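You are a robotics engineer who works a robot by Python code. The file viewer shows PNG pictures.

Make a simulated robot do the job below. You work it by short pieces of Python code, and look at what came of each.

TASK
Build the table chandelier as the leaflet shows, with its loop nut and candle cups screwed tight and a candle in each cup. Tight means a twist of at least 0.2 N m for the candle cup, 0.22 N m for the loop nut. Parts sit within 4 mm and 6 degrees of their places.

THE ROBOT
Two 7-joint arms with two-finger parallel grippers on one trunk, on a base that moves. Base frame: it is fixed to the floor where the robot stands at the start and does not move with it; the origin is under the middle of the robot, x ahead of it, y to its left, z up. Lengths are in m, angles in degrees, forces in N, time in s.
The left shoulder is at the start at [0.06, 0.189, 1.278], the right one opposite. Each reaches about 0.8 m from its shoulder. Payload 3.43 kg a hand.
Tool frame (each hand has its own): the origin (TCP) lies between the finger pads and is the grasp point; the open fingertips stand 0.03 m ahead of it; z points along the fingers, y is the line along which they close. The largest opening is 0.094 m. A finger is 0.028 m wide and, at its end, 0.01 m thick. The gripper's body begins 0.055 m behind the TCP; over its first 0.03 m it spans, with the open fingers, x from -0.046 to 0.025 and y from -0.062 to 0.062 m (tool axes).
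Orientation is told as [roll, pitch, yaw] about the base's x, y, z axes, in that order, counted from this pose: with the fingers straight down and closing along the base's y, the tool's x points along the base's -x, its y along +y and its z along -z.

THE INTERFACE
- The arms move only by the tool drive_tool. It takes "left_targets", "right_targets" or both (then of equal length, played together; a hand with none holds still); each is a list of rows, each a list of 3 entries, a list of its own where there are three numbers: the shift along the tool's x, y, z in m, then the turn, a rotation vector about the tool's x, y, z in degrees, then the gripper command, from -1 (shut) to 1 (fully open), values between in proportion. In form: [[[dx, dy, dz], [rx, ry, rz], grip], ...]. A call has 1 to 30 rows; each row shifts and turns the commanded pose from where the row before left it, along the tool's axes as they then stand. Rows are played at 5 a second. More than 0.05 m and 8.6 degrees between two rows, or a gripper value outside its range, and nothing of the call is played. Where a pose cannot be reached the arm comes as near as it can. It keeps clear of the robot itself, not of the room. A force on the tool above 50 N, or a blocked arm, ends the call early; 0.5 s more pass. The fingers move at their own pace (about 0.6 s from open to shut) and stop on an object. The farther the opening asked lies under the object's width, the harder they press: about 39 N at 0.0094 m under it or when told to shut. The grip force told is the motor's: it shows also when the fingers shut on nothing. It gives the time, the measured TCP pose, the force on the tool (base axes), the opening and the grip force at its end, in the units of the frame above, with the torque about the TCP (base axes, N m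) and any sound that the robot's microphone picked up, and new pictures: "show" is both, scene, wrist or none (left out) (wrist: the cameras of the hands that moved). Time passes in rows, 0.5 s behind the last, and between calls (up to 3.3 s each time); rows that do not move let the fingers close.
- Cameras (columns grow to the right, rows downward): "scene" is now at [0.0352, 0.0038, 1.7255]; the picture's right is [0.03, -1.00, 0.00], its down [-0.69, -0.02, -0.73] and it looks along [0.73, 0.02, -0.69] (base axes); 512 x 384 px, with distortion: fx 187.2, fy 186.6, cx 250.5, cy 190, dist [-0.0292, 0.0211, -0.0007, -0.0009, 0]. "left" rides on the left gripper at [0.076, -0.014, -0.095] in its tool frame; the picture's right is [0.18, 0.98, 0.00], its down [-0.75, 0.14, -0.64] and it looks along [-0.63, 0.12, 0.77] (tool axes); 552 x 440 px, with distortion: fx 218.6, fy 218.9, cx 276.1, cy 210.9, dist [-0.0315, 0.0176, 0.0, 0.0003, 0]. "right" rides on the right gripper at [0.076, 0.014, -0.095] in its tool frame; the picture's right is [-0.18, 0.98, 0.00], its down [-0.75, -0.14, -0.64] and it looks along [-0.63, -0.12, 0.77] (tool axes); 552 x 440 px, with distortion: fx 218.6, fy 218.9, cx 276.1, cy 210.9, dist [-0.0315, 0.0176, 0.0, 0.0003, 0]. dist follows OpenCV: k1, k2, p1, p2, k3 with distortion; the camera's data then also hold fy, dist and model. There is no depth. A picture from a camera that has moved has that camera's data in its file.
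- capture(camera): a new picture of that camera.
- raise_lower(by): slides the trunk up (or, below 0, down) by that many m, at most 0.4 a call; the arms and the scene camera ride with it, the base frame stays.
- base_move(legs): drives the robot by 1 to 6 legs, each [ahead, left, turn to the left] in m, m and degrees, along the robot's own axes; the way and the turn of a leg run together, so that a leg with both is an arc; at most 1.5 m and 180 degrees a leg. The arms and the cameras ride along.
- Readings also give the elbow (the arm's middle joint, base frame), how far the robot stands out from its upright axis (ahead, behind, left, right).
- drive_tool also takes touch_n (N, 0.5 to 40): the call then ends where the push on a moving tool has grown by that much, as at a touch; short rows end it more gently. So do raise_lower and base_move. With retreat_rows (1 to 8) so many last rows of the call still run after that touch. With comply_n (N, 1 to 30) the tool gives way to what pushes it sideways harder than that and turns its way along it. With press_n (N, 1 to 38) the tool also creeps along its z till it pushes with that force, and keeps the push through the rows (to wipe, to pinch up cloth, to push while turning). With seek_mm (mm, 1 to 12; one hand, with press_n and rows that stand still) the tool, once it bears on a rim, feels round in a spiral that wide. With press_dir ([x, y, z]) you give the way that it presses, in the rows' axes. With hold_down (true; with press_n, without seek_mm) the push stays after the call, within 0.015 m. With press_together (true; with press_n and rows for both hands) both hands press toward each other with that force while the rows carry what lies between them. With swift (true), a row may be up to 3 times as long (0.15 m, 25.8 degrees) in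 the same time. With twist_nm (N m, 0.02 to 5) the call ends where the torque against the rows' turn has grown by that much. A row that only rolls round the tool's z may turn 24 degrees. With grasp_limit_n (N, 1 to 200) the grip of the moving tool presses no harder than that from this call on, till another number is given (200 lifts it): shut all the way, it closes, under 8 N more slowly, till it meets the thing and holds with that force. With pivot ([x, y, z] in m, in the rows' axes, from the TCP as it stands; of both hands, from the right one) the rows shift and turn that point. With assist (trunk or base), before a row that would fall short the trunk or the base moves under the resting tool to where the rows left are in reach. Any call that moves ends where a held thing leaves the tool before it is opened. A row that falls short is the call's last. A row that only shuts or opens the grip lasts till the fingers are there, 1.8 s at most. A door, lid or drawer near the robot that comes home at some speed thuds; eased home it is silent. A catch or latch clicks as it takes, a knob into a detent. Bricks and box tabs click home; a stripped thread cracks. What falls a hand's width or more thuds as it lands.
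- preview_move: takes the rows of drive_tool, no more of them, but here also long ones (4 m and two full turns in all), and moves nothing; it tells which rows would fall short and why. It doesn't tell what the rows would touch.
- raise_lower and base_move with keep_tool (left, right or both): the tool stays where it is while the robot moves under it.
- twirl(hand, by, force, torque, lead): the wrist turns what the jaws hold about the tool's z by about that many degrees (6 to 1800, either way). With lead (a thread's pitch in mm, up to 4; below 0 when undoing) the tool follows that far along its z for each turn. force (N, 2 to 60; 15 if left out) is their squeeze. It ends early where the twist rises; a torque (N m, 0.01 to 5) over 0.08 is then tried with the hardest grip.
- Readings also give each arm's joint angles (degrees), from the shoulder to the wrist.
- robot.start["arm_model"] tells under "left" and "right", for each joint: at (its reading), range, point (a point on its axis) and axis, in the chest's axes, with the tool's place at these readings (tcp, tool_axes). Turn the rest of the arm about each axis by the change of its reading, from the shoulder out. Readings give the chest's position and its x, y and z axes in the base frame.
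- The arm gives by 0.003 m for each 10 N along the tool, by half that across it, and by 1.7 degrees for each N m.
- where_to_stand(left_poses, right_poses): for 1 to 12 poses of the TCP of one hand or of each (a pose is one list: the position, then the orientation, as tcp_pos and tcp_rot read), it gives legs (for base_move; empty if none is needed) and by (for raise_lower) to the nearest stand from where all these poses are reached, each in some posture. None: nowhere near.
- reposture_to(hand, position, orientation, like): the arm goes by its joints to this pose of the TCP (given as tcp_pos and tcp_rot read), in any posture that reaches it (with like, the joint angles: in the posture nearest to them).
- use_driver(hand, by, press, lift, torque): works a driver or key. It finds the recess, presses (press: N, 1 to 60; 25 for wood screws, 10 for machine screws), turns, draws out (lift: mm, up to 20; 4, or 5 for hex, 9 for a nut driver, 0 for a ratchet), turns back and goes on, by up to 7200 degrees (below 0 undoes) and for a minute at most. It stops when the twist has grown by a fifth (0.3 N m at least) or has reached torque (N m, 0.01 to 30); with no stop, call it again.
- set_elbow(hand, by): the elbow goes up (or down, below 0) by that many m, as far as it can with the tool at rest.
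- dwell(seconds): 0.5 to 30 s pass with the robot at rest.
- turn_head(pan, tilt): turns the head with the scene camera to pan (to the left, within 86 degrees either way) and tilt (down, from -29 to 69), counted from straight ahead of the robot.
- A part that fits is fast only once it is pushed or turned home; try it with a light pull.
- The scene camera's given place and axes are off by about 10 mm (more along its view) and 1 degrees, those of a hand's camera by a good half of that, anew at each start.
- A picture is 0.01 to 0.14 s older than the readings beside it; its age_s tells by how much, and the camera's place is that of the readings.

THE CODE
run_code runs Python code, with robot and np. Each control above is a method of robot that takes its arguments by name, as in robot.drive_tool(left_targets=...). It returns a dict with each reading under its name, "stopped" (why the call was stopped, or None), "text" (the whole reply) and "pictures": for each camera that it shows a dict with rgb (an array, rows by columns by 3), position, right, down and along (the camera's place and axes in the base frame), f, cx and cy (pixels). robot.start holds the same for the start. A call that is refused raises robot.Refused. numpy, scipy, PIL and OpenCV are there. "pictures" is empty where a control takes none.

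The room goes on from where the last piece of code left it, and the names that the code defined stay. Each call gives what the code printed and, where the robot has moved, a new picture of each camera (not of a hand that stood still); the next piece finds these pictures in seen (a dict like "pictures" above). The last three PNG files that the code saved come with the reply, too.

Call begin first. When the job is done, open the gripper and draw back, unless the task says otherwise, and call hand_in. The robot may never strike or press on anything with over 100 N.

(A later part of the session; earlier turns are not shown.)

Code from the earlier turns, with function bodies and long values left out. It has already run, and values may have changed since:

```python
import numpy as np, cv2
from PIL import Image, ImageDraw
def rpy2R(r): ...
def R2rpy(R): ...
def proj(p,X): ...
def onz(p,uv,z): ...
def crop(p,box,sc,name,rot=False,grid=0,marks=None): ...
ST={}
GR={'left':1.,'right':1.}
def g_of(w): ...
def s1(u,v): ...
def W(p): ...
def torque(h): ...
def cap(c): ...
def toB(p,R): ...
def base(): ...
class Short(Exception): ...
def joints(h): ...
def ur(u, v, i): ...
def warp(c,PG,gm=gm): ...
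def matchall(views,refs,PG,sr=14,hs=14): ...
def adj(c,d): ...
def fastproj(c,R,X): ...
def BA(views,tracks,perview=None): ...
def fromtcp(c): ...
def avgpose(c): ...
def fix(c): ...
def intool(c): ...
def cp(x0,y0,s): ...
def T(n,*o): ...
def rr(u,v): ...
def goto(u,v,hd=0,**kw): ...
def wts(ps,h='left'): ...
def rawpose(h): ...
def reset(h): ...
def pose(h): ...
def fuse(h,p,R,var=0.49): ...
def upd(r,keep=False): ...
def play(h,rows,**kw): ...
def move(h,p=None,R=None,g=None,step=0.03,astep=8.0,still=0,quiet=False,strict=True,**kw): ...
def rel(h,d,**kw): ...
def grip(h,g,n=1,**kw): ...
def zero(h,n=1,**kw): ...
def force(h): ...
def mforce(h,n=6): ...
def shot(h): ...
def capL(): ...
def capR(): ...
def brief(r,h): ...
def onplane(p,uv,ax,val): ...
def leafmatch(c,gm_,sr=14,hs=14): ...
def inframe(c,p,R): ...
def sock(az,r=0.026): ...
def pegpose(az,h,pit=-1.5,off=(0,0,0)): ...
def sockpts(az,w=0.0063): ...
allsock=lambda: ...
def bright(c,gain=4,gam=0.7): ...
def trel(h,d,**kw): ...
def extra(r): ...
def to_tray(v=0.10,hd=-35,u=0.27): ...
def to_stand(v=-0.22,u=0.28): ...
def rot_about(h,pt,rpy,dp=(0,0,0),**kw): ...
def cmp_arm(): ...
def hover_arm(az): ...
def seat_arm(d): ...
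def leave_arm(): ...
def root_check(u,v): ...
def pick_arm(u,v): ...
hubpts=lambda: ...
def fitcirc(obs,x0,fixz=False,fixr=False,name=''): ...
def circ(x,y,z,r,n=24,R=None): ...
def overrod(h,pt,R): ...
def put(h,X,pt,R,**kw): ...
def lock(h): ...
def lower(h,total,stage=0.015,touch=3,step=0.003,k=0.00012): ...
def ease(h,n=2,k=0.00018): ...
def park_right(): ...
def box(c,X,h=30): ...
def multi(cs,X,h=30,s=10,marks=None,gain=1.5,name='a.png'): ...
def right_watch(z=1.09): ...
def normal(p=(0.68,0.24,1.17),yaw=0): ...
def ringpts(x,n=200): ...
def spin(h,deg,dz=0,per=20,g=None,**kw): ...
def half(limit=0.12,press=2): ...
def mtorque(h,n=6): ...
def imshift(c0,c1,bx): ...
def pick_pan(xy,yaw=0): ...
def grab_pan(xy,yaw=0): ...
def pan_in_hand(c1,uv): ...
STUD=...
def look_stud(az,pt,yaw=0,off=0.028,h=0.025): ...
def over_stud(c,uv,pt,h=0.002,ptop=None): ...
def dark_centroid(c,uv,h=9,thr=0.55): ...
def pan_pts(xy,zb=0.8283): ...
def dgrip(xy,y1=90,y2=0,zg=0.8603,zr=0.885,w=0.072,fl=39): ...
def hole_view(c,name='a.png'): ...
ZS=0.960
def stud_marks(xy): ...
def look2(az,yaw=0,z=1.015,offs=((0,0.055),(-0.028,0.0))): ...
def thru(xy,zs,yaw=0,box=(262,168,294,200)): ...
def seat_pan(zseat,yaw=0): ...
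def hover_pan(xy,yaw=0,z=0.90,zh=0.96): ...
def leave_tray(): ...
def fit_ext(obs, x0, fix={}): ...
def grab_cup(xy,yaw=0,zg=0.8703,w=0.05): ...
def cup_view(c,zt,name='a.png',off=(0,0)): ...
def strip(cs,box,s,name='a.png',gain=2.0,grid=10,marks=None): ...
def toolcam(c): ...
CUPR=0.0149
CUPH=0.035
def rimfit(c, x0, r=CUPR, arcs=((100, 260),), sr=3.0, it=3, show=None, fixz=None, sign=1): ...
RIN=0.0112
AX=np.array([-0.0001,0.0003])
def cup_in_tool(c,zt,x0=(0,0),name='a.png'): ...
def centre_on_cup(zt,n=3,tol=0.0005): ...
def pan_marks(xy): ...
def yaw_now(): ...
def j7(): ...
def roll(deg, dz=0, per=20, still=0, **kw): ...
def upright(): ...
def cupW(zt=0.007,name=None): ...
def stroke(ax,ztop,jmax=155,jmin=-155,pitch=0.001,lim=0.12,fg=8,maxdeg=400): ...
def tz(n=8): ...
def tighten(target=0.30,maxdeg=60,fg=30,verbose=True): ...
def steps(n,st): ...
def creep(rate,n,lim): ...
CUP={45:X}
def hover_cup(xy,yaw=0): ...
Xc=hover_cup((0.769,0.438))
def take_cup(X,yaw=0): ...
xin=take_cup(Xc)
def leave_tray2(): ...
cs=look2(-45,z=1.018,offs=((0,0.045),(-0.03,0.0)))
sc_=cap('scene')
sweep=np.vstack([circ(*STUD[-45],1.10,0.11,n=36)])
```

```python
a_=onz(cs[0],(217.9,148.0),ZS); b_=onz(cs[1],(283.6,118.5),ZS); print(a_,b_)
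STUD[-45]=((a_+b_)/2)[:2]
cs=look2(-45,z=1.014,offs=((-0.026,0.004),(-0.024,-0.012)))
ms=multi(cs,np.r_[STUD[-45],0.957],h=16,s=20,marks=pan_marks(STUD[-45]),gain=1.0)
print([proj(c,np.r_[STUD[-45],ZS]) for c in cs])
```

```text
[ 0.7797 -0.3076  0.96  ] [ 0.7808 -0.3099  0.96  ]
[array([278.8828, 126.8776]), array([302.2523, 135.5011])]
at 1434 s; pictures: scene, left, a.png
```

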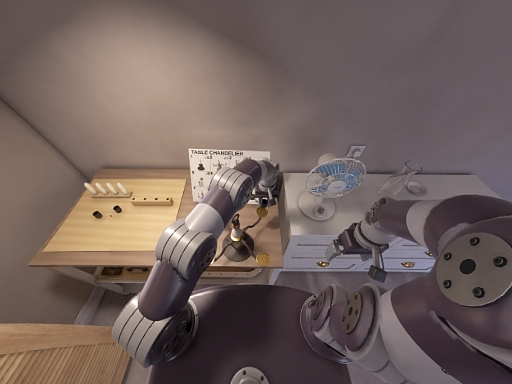

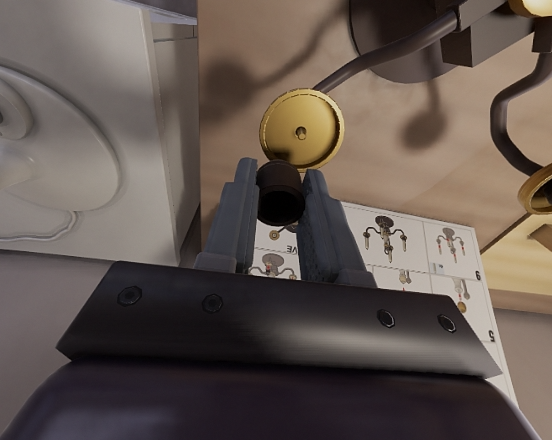

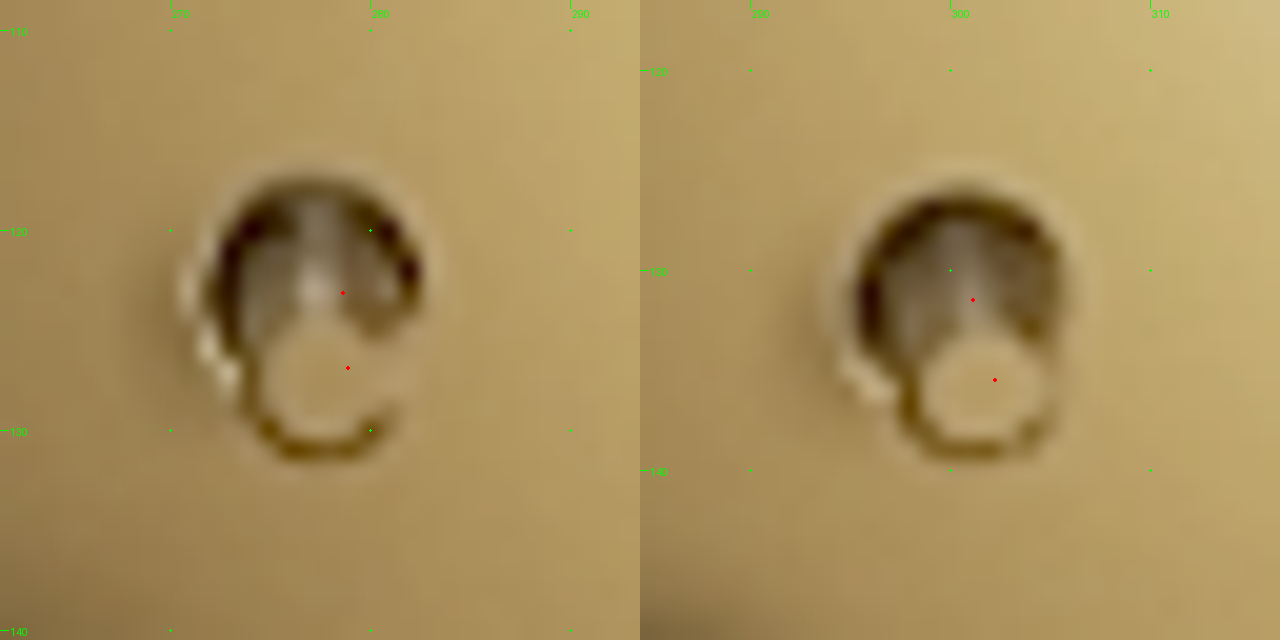

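```python
a_=onz(cs[0],(277.6,127.3),ZS); b_=onz(cs[1],(301.6,135.9),ZS); print(a_,b_)
STUD[-45]=((a_+b_)/2)[:2]
def set_cup(az,xin,yaw=0):
    R=rpy2R((0,0,yaw)); off=R@np.array([xin[0]+0.0004,0.0,0]); xy=STUD[az]-off[:2]; zt=xin[2]+CUPH+ZS
    move('left',(xy[0],xy[1],1.016),R,quiet=True)
    move('left',(xy[0],xy[1],zt+0.005),R,step=0.003,still=2)
    r=move('left',(xy[0],xy[1],zt-0.006),R,step=0.0007,still=2,touch_n=2.5)
    print('tip at TCP z',round(zt,4),'F',mforce('left').round(1),pose('left')[0].round(4))
    c=capL(); crop(bright(c,1.5,0.8),(225,120,335,230),7,'a.png',grid=10)
set_cup(-45,xin)
```

```text
[ 0.7806 -0.3095  0.96  ] [ 0.7806 -0.3091  0.96  ]
left pos [ 0.7801 -0.3094  1.0066] rot [0. 0. 0.] Fm [ 0.2 -0.2 -1.4] T [0.01 0.02 0.02] w 0.0292 gf 22.0 stop: None 
left pos [ 0.7798 -0.3103  0.9984] rot [0.2 0.1 0.1] F [-0.5  1.7 -0.1] T [ 0.12  0.07 -0.02] w 0.0292 gf 21.8 stop: stopped in row 17 (left hand): the force on the tool changed by as much as was asked; the commanded pose now lies on the row's line, as far along as the tool got 
tip at TCP z 1.0014 F [-0.2  1.6  0.1] [ 0.7798 -0.3103  0.9984]
at 1442 s; pictures: scene, left, a.png
```

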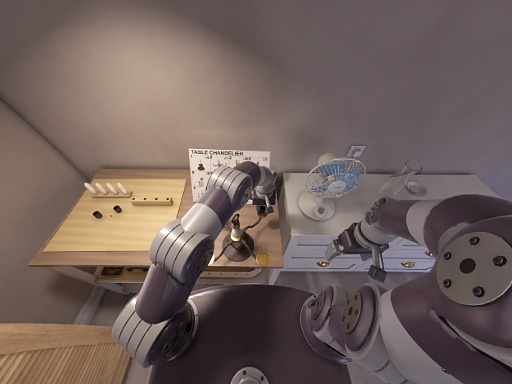

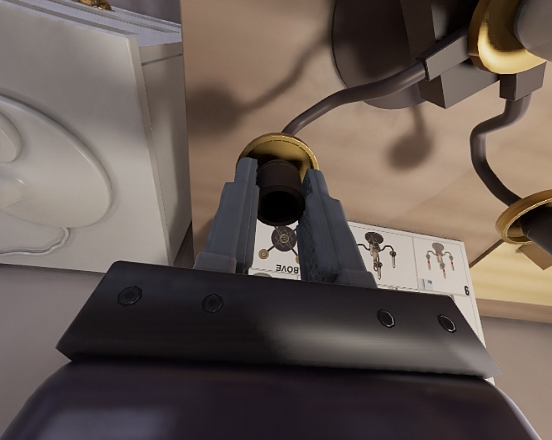

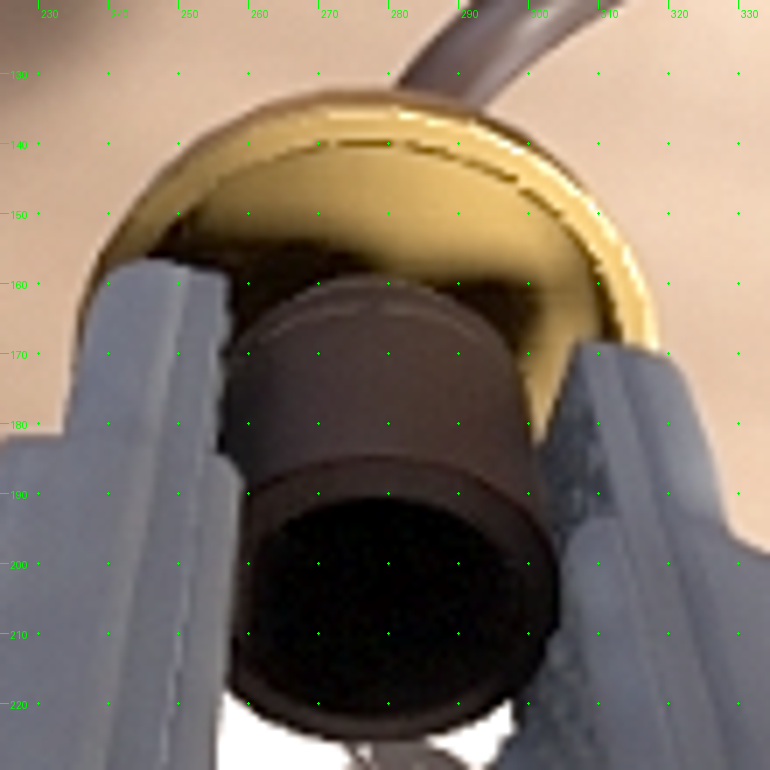

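```python
def first_turn(deg=165):
    rel('left',np.r_[np.clip(mforce('left')[:2],-3,3)*0.0003,-0.0005],quiet=True,still=2); print('F',mforce('left').round(1))
    for i in range(3):
        r=roll(deg/3,dz=0.0003,per=12,still=3,twist_nm=0.14)
        print(i,pose('left')[0].round(4),R2rpy(pose('left')[1]).round(1),force('left').round(1),torque('left').round(2),r['stopped'],extra(r) or '')
        if r['stopped']: break
    print(mforce('left').round(1),j7())
first_turn()
```

```text
F [-0.1  0.2  0.3]
0 [ 0.7793 -0.3099  0.9978] [ -0.    0.1 -54.9] [ 0.3 -0.6  0. ] [-0.03 -0.04  0.  ] None 
1 [ 0.7793 -0.3099  0.9975] [  -0.1    0.  -109.9] [ 1.3 -2.4  2.1] [-0.04  0.18  0.07] None 
2 [ 0.7799 -0.31    0.9984] [   0.1    0.1 -165.1] [ 1.9 -2.3  1.3] [ 0.01 -0.04  0.02] None 
[ 2.  -2.6  1.5] -136.2
at 1451 s; pictures: scene, left
```

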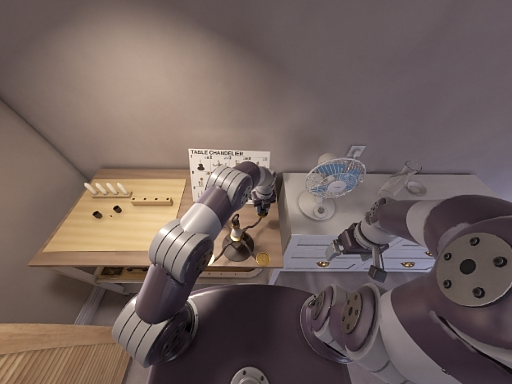

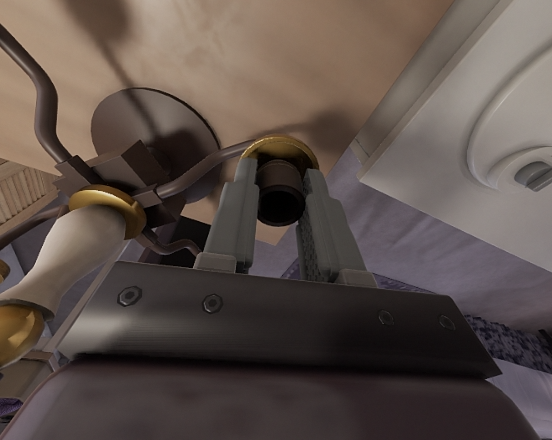

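```python
def light_pull():
    f0=mforce('left'); rel('left',(0,0,0.0022),step=0.0006,still=3,quiet=True); f1=mforce('left'); rel('left',(0,0,-0.0016),step=0.0006,still=2,quiet=True)
    print('pull',f0.round(1),f1.round(1)); return f1[2]
fz=light_pull()
if fz<-1.5:
    grip('left',g_of(0.034)); grip('left',g_of(0.042)); X,x,e=cupW(name='a.png'); print(X.round(4),x.round(4),e)
```

```text
pull [ 2.1 -2.3  1.6] [ 0.7 -1.9 -1.8]
left pos [ 0.7799 -0.3102  0.9984] rot [   0.1    0.1 -165. ] Fm [ 0.2 -0.1  0.2] T [ 0.06 -0.02 -0.01] w 0.0341 gf 0.1 stop: None 
left pos [ 0.7802 -0.3101  0.9984] rot [   0.1    0.1 -165. ] Fm [ 0. -0.  0.] T [-0.02  0.01  0.  ] w 0.0419 gf 0.1 stop: None 
[ 0.7794 -0.3106  0.9926] [-0.001   0.0004  0.0057] 0.3021467317566571
at 1459 s; pictures: scene, left, a.png
```

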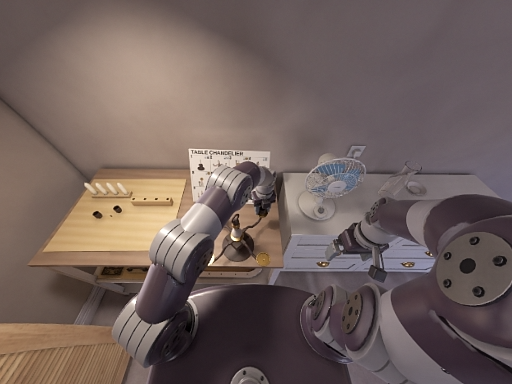

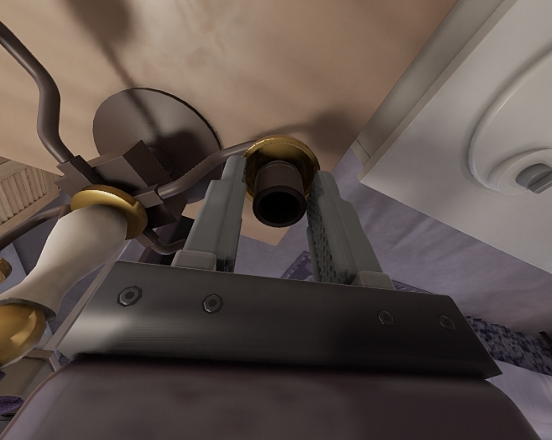

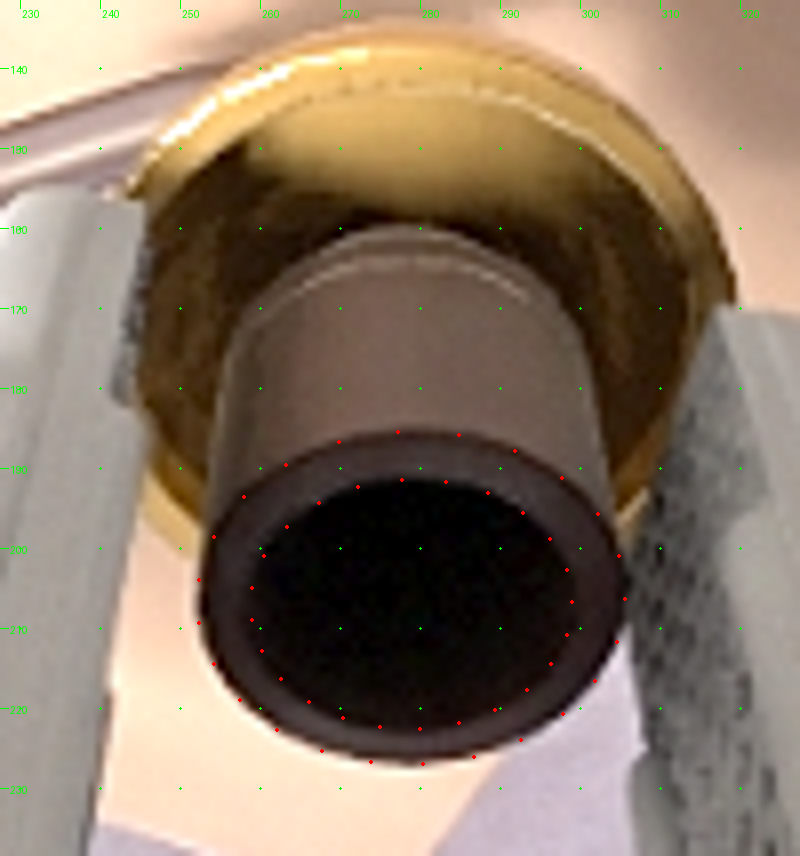

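```python
def run_down(ax,zt_,n=7,**kw):
    for i in range(n):
        X,r=stroke(ax,zt_,**kw); zt_=0.5*(zt_+X[2])-0.00086
        if r['stopped']: break
    print(j7()); return X
X=run_down(np.array([0.7803,-0.3097]),0.9926)
```

```text
cup top [ 0.7714 -0.3043  0.9773] tool [-0.0106  0.004   0.0218] 0.47 | F [-0.2  0.1  0.2] | turned 310 F [1.7 0.8 0.3] Tz -0.01 w 0.0296 None 
Traceback (most recent call last):
  File "code195", line 6, in <module>
    X=run_down(np.array([0.7803,-0.3097]),0.9926)
  File "code195", line 3, in run_down
    X,r=stroke(ax,zt_,**kw); zt_=0.5*(zt_+X[2])-0.00086
        ~~~~~~^^^^^^^^^^^^^
  File "code180", line 5, in stroke
    X,x,e=cupW(); assert np.abs(x[:2]).max()<0.004
                         ^^^^^^^^^^^^^^^^^^^^^^^^^
AssertionError
at 1476 s; pictures: scene, left
```

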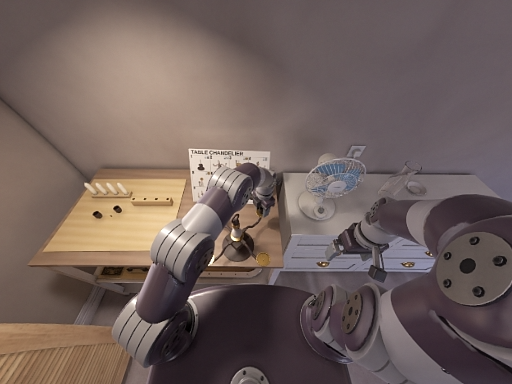

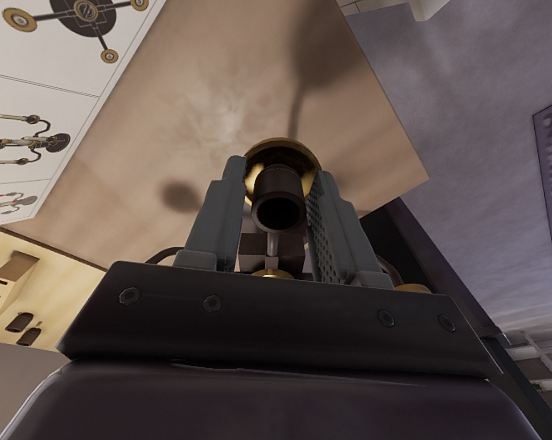

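```python
print(pose('left')[0],mforce('left').round(1))
move('left',(0.7803,-0.3097,0.9985),upright(),step=0.002,still=2)
def cupW2(zt=0.007,name=None):
    c=capL(); t=toolcam(c); x,e=rimfit(t,(0,0,zt),sr=3.5,it=4); p,R=c['tcp']
    ok=abs(x[2]-zt)<0.0025 and np.abs(x[:2]).max()<0.003 and e<0.6
    if not ok:
        x,e=rimfit(t,(0,0,zt),sr=3.0,it=3,fixz=zt); ok2=np.abs(x[:2]).max()<0.0025 and e<0.8
        print('[weak fit]',x.round(4),round(e,2),end=' ')
        if not ok2: x=np.r_[AX,zt]
    if name:
        pts=np.vstack([circ(*x,CUPR,n=24),circ(*x,RIN,n=24)]); u,v=proj(t,x).astype(int)
        crop(bright(c,2.0,0.8),(u-50,v-75,u+50,v+32),8,name,grid=10,marks=proj(t,pts))
    return p+R@(x-np.r_[AX,0]),x,e
cupW=cupW2
print(cupW(name='a.png'))
```

```text
[ 0.78   -0.3105  0.9915] [ 0.1 -0.   0. ]
left pos [ 0.7804 -0.3096  0.9986] rot [ -0.   0. 126.] Fm [ 0.2 -0.5 -0.2] T [0.   0.01 0.02] w 0.0417 gf 0.0 stop: None 
(array([ 0.7817, -0.3103,  0.992 ]), array([ 0.0009, -0.0006,  0.0066]), np.float64(0.35731694294371763))
at 1479 s; pictures: scene, left, a.png
```

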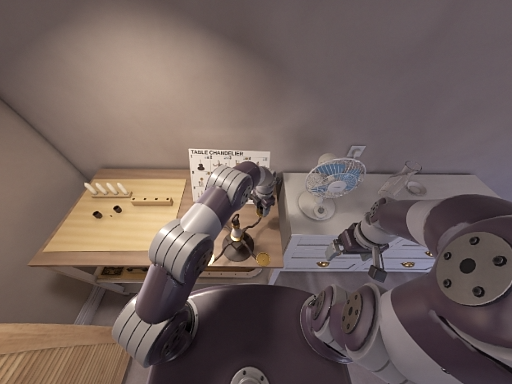

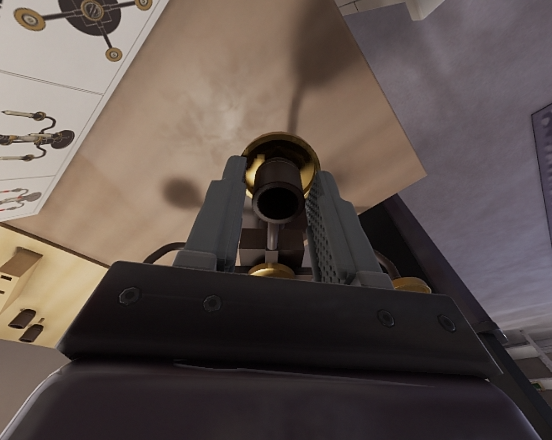

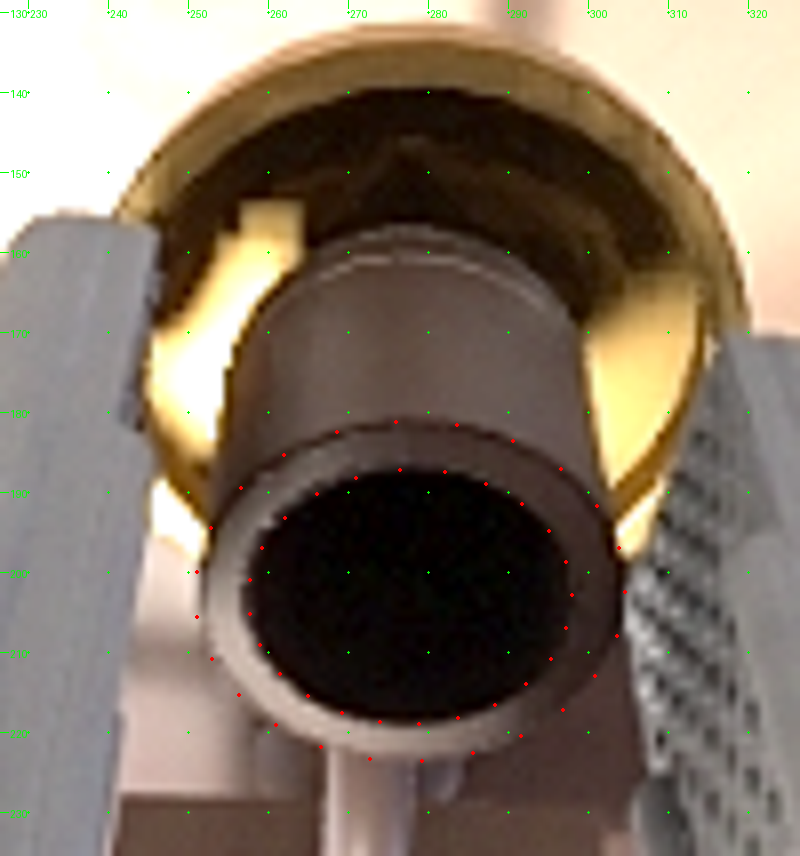

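```python
def run_down(ax,zt_,n=7,**kw):
    for i in range(n):
        X,r=stroke(ax,max(zt_,0.988),**kw); zt_=zt_+0.5*np.clip(X[2]-zt_,-0.001,0.001)-0.00086
        if r['stopped']: break
    print(j7()); return X
X=run_down(np.array([0.7805,-0.3098]),0.9918,jmax=150)
```

```text
cup top [ 0.7817 -0.3111  0.9926] tool [0.0005 0.0004 0.0061] 0.35 | F [0.  0.1 0.3] | turned 310 F [-3.5  1.8 -1.2] Tz 0.04 w 0.0289 None 
cup top [ 0.7828 -0.3098  0.9916] tool [ 0.0008 -0.0014  0.0078] 0.2 | F [-0.3  0.3  0.1] | turned 306 F [-2.2  2.7  0.2] Tz 0.01 w 0.0288 None 
[weak fit] [0.0012 0.001  0.007 ] 0.69 [weak fit] [ 0.0015 -0.0034  0.007 ] 0.24 cup top [ 0.7796 -0.3108  0.9915] tool [-0.0001  0.0003  0.007 ] 0.24 | F [ 0.5 -0.4  0.1] | turned 304 F [-1.7  1.2  0.4] Tz -0.05 w 0.0292 None 
cup top [ 0.7799 -0.3106  0.9905] tool [-0.0007  0.001   0.0061] 0.23 | F [-0.1  0.3  0. ] | turned 55 F [-1.3  1.4 -0.5] Tz -0.04 w 0.0293 stopped in row 5 (left hand): the torque grew by the amount asked; the commanded pose is now the measured one 
95.5
at 1524 s; pictures: scene, left
```

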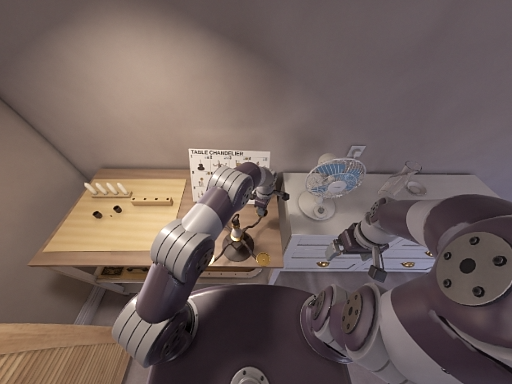

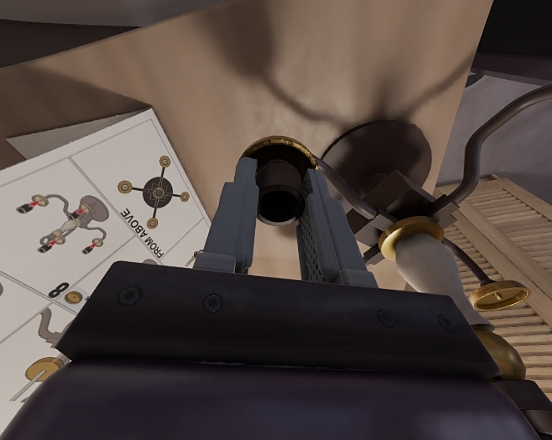

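```python
def final_tighten(ax=None,target=0.32,nmax=11):
    play('left',[[[0,0,0],[0,0,0],g_of(0.034)]]); play('left',[[[0,0,0],[0,0,0],g_of(0.042)]])
    if ax is not None: move('left',(ax[0],ax[1],0.9955),upright(),step=0.002,still=2,quiet=True)
    X,x,e=cupW(); d=x[:2]-AX
    if np.linalg.norm(d)>0.0007:
        play('left',[[[float(d[0]*0.8),float(d[1]*0.8),0],[0,0,0],GR['left']]]+[[[0,0,0],[0,0,0],GR['left']]]*2); X,x,e=cupW()
    print('cup top',X.round(4),x.round(4))
    play('left',[[[0,0,0],[0,0,0],-1.]],grasp_limit_n=8); zero('left',2); play('left',[[[0,0,0],[0,0,0],-1.]]*2,grasp_limit_n=200)
    print('F',mforce('left').round(1),ST['left_finger_force'])
    hi=0
    for i in range(nmax):
        zero('left',4)
        r=creep(1.3,10 if not hi else 4,0.33)
        t=torque('left')[2]
        if r['stopped']: break
        if t>=target: 
            hi+=1
            if hi>=2 or t>target+0.04: break
    print('j7',j7())
final_tighten()
```

```text
cup top [ 0.781  -0.3102  0.99  ] [-0.0002  0.001   0.006 ]
F [-0.9  1.8 -0.1] 37.4
rate 1.3 t0 -0.02 turned 12.8 T end [-0.05 -0.    0.13] F [-0.5 -0.5  0.1] None 
rate 1.3 t0 0.04 turned 13.1 T end [-0.09  0.02  0.21] F [-1.3 -1.7 -0.3] None 
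rate 1.3 t0 0.08 turned 12.5 T end [-0.05 -0.    0.22] F [-2.7 -0.4 -0.5] None 
rate 1.3 t0 0.08 turned 12.8 T end [-0.   -0.01  0.22] F [-0.7 -0.4  0.5] None 
rate 1.3 t0 0.07 turned 12.7 T end [-0.08 -0.06  0.34] F [ 0.  -2.8 -0.6] None 
rate 1.3 t0 0.08 turned 5.0 T end [-0.06 -0.03  0.27] F [-3.3 -0.6 -0.3] None 
rate 1.3 t0 0.1 turned 5.0 T end [-0.04  0.    0.31] F [-3.9  0.6  0.8] None 
rate 1.3 t0 0.15 turned 4.8 T end [ 0.02 -0.02  0.36] F [-1.2 -1.  -0.8] None 
j7 15.1
at 1565 s; pictures: scene, left
```

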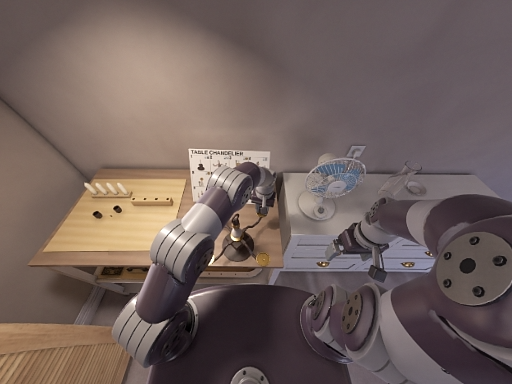

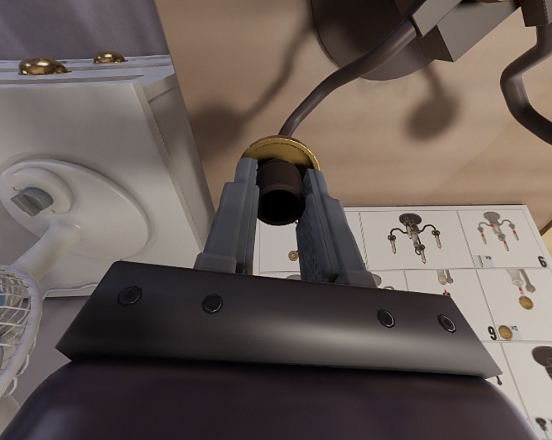

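```python
def release_cup(az):
    zero('left',4); grip('left',g_of(0.034)); grip('left',g_of(0.046))
    X,x,e=cupW(name='b.png'); print('cup top',X.round(4),x.round(4),round(e,2)); CUP[az]=X
    p=pose('left')[0]; move('left',(p[0],p[1],1.05),upright(),step=0.01,quiet=True)
    move('left',(p[0],p[1],1.08),(0,0,0),quiet=True)
release_cup(-45)
move('left',(0.79,-0.26,1.09),(0,0,0),quiet=True)
move('left',(0.78,-0.02,1.12),(0,0,0),quiet=True)
move('left',(0.66,0.05,1.17),(0,0,0),quiet=True)
to_tray(0.12)
move('left',(0.78,0.35,1.08),(0,0,0),quiet=True)
Xc=hover_cup((0.856,0.459))
```

```text
left pos [ 0.7811 -0.31    0.9953] rot [  0.1   0.2 -14.2] Fm [-0.5 -0.1  0.2] T [-0.03  0.02  0.  ] w 0.0339 gf 0.0 stop: None 
left pos [ 0.781  -0.3101  0.9953] rot [  0.2   0.2 -14.3] Fm [ 0.   0.1 -0.2] T [0.02 0.03 0.02] w 0.0462 gf 0.0 stop: None 
cup top [ 0.7808 -0.3109  0.9886] [-0.     -0.0006  0.0067] 0.37
base (array([0.272, 0.128]), -1.3) None {} F [ 0.4 -0.7 -1. ] [-0.2 -0.6 -0.3]
base (array([0.268, 0.125]), -35.3) None {} F [ 0.3 -0.1 -1.2] [-0.3  0.3  0.6]
[0.8573 0.4575 0.8633] 0.3
[62.3, 60.5, 26.2, 58.8, 0.4, 34.3, -27.1] elbow [0.691 0.377 1.312] chest z 1.2579
at 1586 s; pictures: scene, right, left, b.png, a.png
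```

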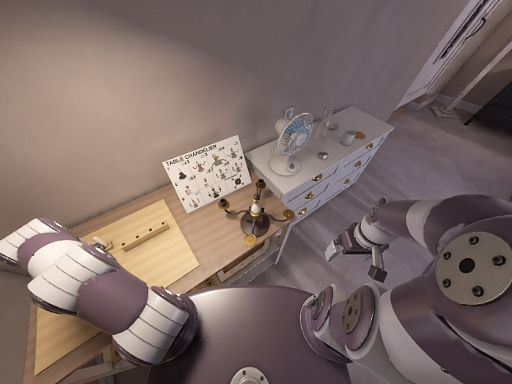

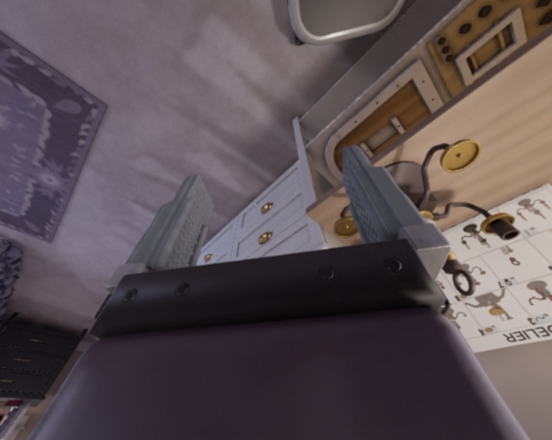

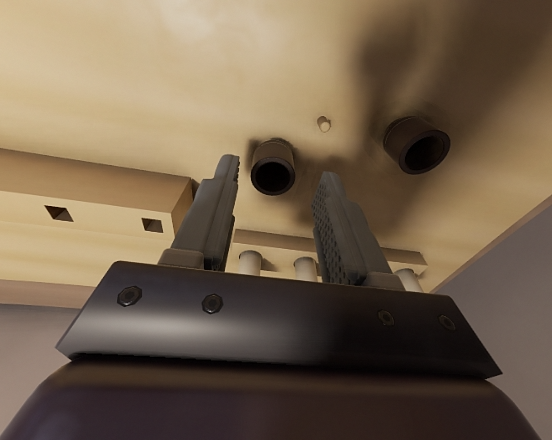

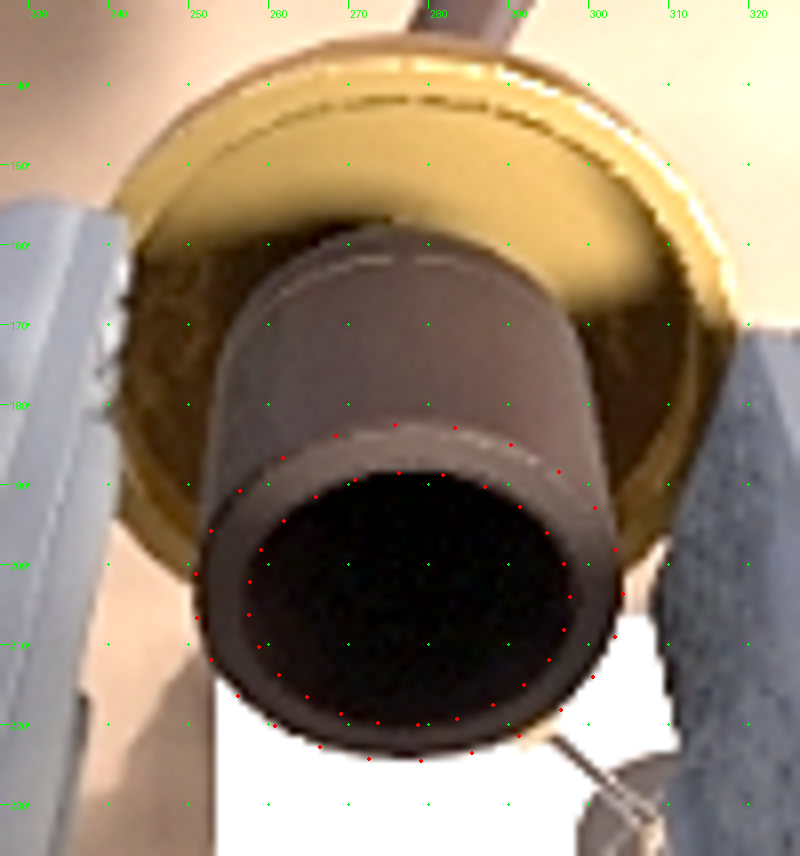

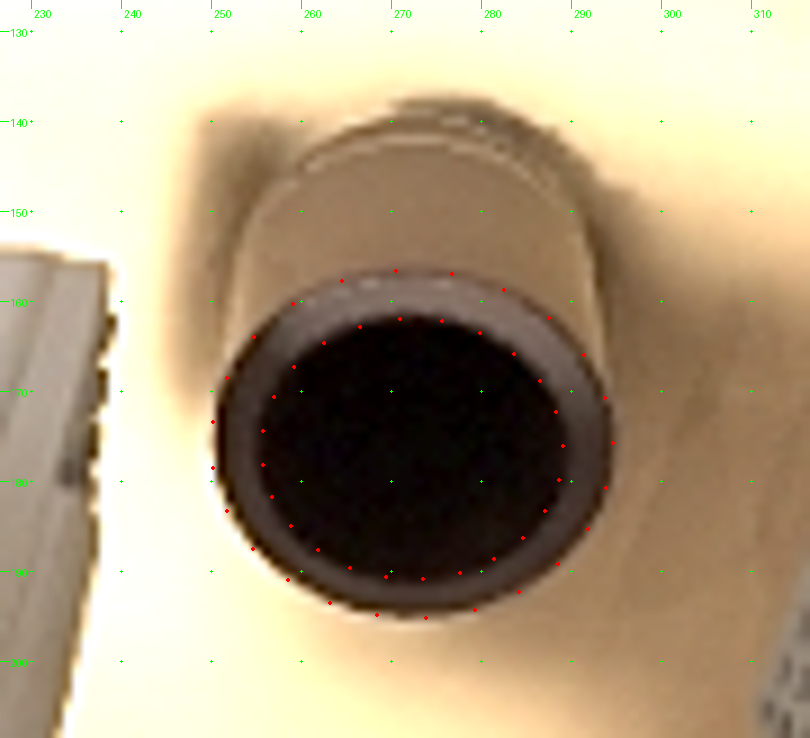

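```python
xin=take_cup(Xc); Image.open('a.png').save('b.png')
leave_tray2()
to_stand(-0.25,0.21); print(pose('right')[0])
move('left',(0.55,-0.05,1.12),(0,0,0),quiet=True)
move('left',(0.55,-0.31,1.10),(0,0,0),quiet=True)
cs=look2(-135,z=1.016,offs=((-0.028,0.0),(-0.024,-0.012)))
ms=multi(cs,np.r_[STUD[-135],0.957],h=16,s=20,marks=pan_marks(STUD[-135]),gain=1.0); joints('left')
print([proj(c,np.r_[STUD[-135],ZS]) for c in cs])
```

```text
left pos [0.8578 0.4579 0.8706] rot [-0.1 -0.   0. ] Fm [0.2 0.4 0. ] T [-0.02  0.01  0.03] w 0.0498 gf 0.0 stop: None 
left pos [0.8581 0.458  0.8707] rot [-0.1 -0.   0. ] Fm [-0.1 -0.1  0.2] T [0.   0.01 0.02] w 0.0419 gf 0.1 stop: None 
cup in tool [ 0.0019 -0.0004  0.0071] rms 0.35
cup in tool [0.     0.0002 0.0077] rms 0.35
left pos [0.8563 0.458  0.8705] rot [-0.1 -0.1  0. ] Fm [-0.   0.3  0.2] T [ 0.02  0.01 -0.04] w 0.0298 gf 10.3 stop: None 
left pos [0.8564 0.4582 0.8704] rot [-0.1 -0.1  0.1] Fm [-0.2  0.3  0.2] T [ 0.01 -0.01  0.  ] w 0.0296 gf 22.5 stop: None 
left pos [0.8564 0.4582 0.9104] rot [-0.1 -0.   0.1] Fm [-0.2  0.3 -1. ] T [ 0.01 -0.03  0.  ] w 0.0296 gf 22.4 stop: None 
cup in tool [-0.0005  0.      0.0075] rms 0.5
base (array([0.267, 0.116]), 1.1) None {} F [ 0.4  0.2 -1.1] [-0.   0.6  0.3]
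base (array([ 0.205, -0.263]), -0.7) None {} F [-0.2 -0.5 -0.5] [-0.2  1.2  1. ]
[ 0.4309 -0.5473  1.1831]
[-37.7, 28.8, 34.4, 86.8, 0.1, 30.1, 37.8] elbow [ 0.451 -0.22   1.436] chest z 1.2567
[array([287.6153, 130.414 ]), array([301.8424, 134.6562])]
at 1611 s; pictures: scene, right, left, b.png, a.png
```

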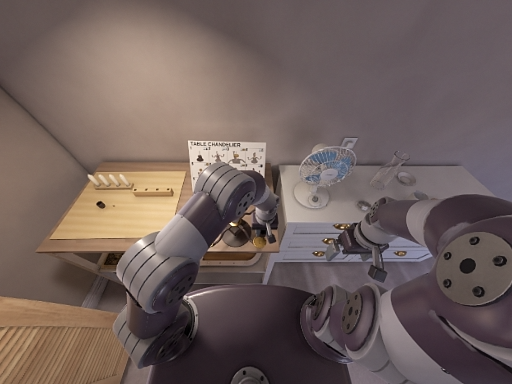

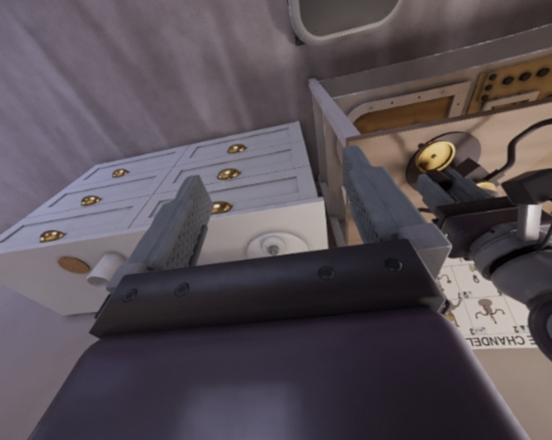

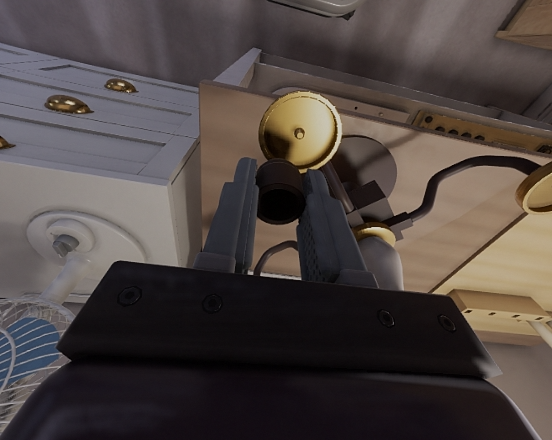

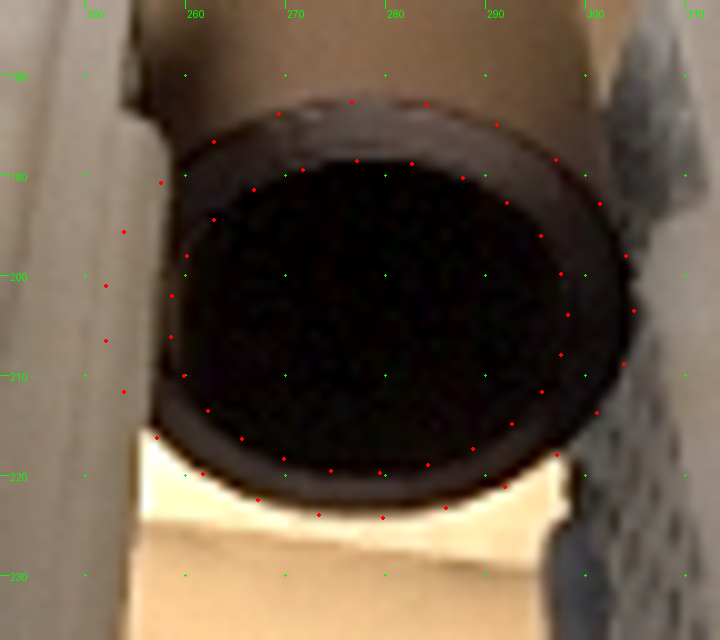

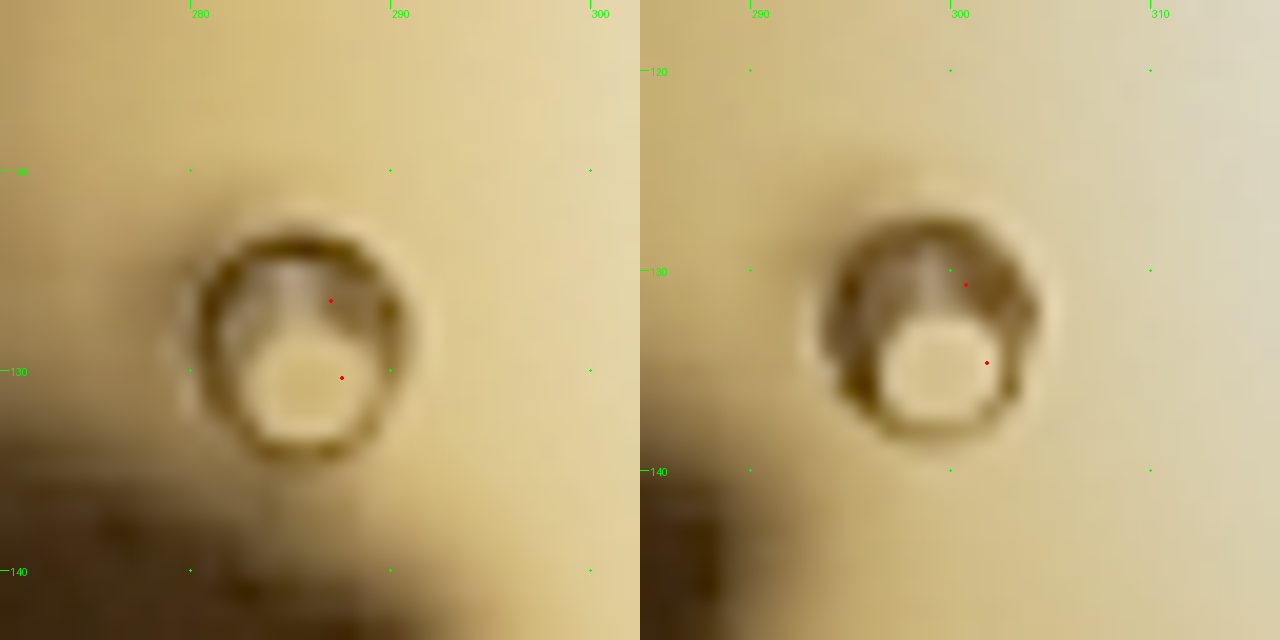

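```python
a_=onz(cs[0],(285.7,130.9),ZS); b_=onz(cs[1],(299.5,134.9),ZS); print(a_,b_)
STUD[-135]=((a_+b_)/2)[:2]
set_cup(-135,xin)
```

```text
[ 0.5602 -0.3098  0.96  ] [ 0.5602 -0.3101  0.96  ]
left pos [ 0.5601 -0.3101  1.0074] rot [-0.  0. -0.] Fm [ 0.4 -0.3 -0.8] T [0.01 0.02 0.02] w 0.0296 gf 22.2 stop: None 
left pos [ 0.5608 -0.3096  1.0003] rot [0. 0. 0.] F [ 0.1 -0.6 -1.3] T [ 0.03 -0.06  0.02] w 0.0296 gf 22.2 stop: stopped in row 12 (left hand): the force on the tool changed by as much as was asked; the commanded pose now lies on the row's line, as far along as the tool got 
tip at TCP z 1.0025 F [ 1.   1.7 -1. ] [ 0.5608 -0.3097  1.0002]
at 1617 s; pictures: scene, left, a.png
```

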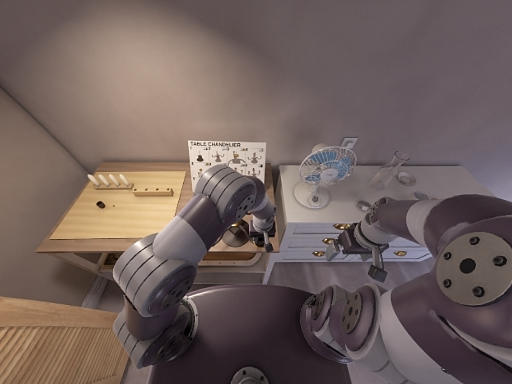

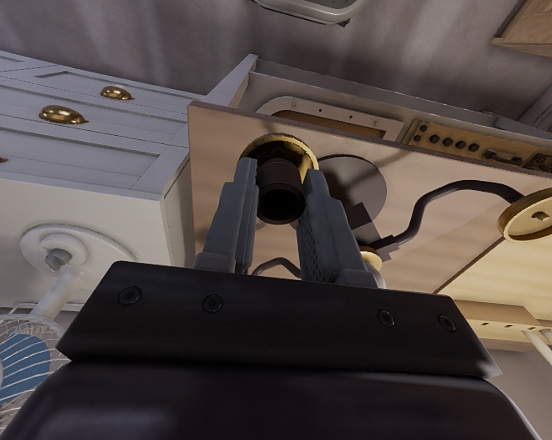

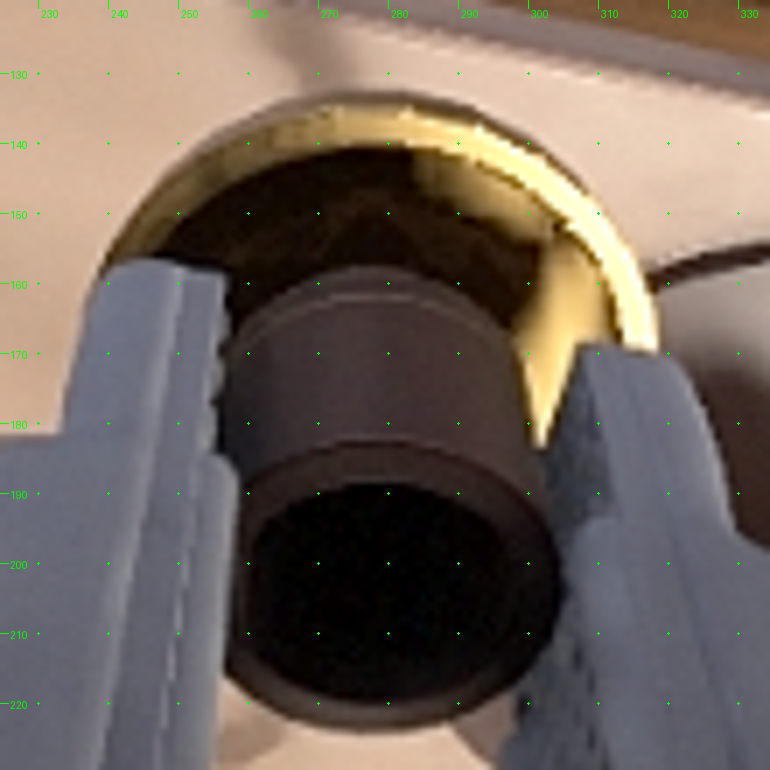

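```python
first_turn()
fz=light_pull()
if fz<-1.5:
    grip('left',g_of(0.034)); grip('left',g_of(0.042)); X,x,e=cupW(name='a.png'); print(X.round(4),x.round(4),e)
```

```text
F [-1.8 -0.4 -0.9]
0 [ 0.5613 -0.31    0.9996] [  0.1   0.1 -54.9] [-0.8  2.5 -0.5] [-0.05 -0.07  0.  ] None 
1 [ 0.5616 -0.3103  0.9993] [   0.     0.2 -109.9] [-1.2 -1.4  1.5] [-0.01  0.02 -0.04] None 
2 [ 0.5616 -0.3111  0.9994] [  -0.1    0.2 -164.8] [-1.8 -0.5  1.9] [ 0.04  0.02 -0.03] None 
[-0.6 -0.8  1.5] -125.1
pull [ 0.5 -0.1  1.8] [ 0.2  0.3 -3.7]
left pos [ 0.5618 -0.3107  0.9993] rot [  -0.1    0.1 -164.8] Fm [0.2 0.4 0.3] T [ 0.03 -0.02 -0.01] w 0.0333 gf 0.0 stop: None 
left pos [ 0.5616 -0.3107  0.9991] rot [  -0.     0.1 -164.8] Fm [-0.1  0.2  0. ] T [-0.02  0.02 -0.01] w 0.0413 gf 0.1 stop: None 
[ 0.562  -0.3102  0.9922] [ 0.0008 -0.0002  0.0069] 0.26851386389289156
at 1633 s; pictures: scene, left, a.png
```

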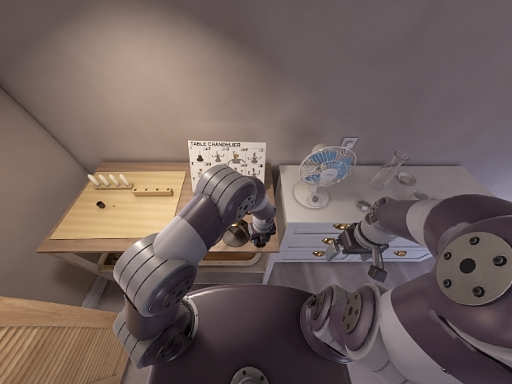

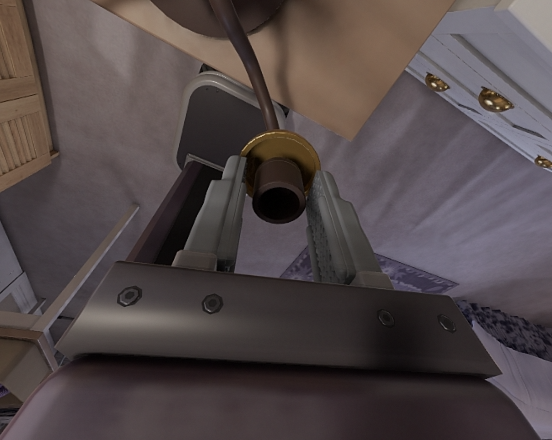

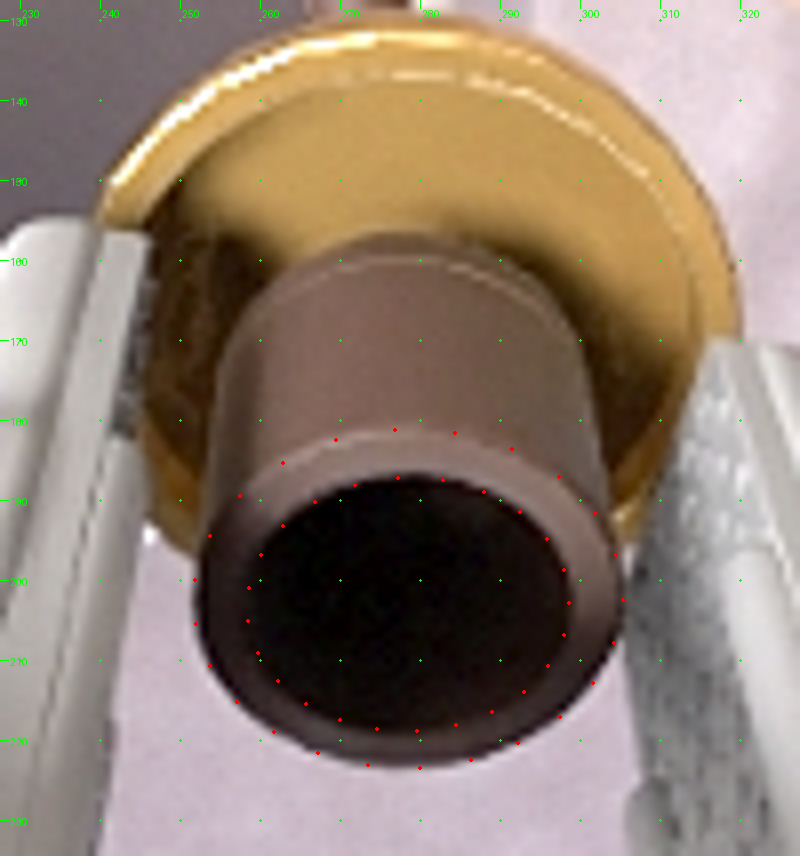

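```python
X=run_down(np.array([0.5610,-0.3102]),0.9924,jmax=152)
```

```text
cup top [ 0.5611 -0.3097  0.9929] tool [-0.0009  0.0001  0.0075] 0.23 | F [ 0.4 -0.1  0.1] | turned 308 F [-1.9 -0.3  0.5] Tz 0.03 w 0.0298 None 
cup top [ 0.562  -0.3103  0.9922] tool [-0.0006  0.0002  0.0056] 0.35 | F [-2.  -0.3 -0.2] | turned 306 F [ 0.  -0.2  0. ] Tz -0.03 w 0.0295 None 
cup top [ 0.5614 -0.3103  0.9901] tool [0.0002 0.0004 0.009 ] 0.21 | F [-0.7 -1.2  0.1] | turned 305 F [-2.3 -0.6  0.1] Tz -0.01 w 0.029 None 
cup top [ 0.5604 -0.3094  0.9911] tool [-0.0006  0.0003  0.0058] 0.3 | F [-1.9 -0.9  0.3] | turned 308 F [-2.3 -3.2  0.1] Tz -0.02 w 0.0296 None 
cup top [ 0.5607 -0.3087  0.9895] tool [-0.0009 -0.0003  0.0077] 0.18 | F [0.3 1.2 0.8] | turned 80 F [-0.4  0.8  1.6] Tz -0.01 w 0.0291 stopped in row 7 (left hand): the torque grew by the amount asked; the commanded pose is now the measured one 
72.8
at 1697 s; pictures: scene, left
```

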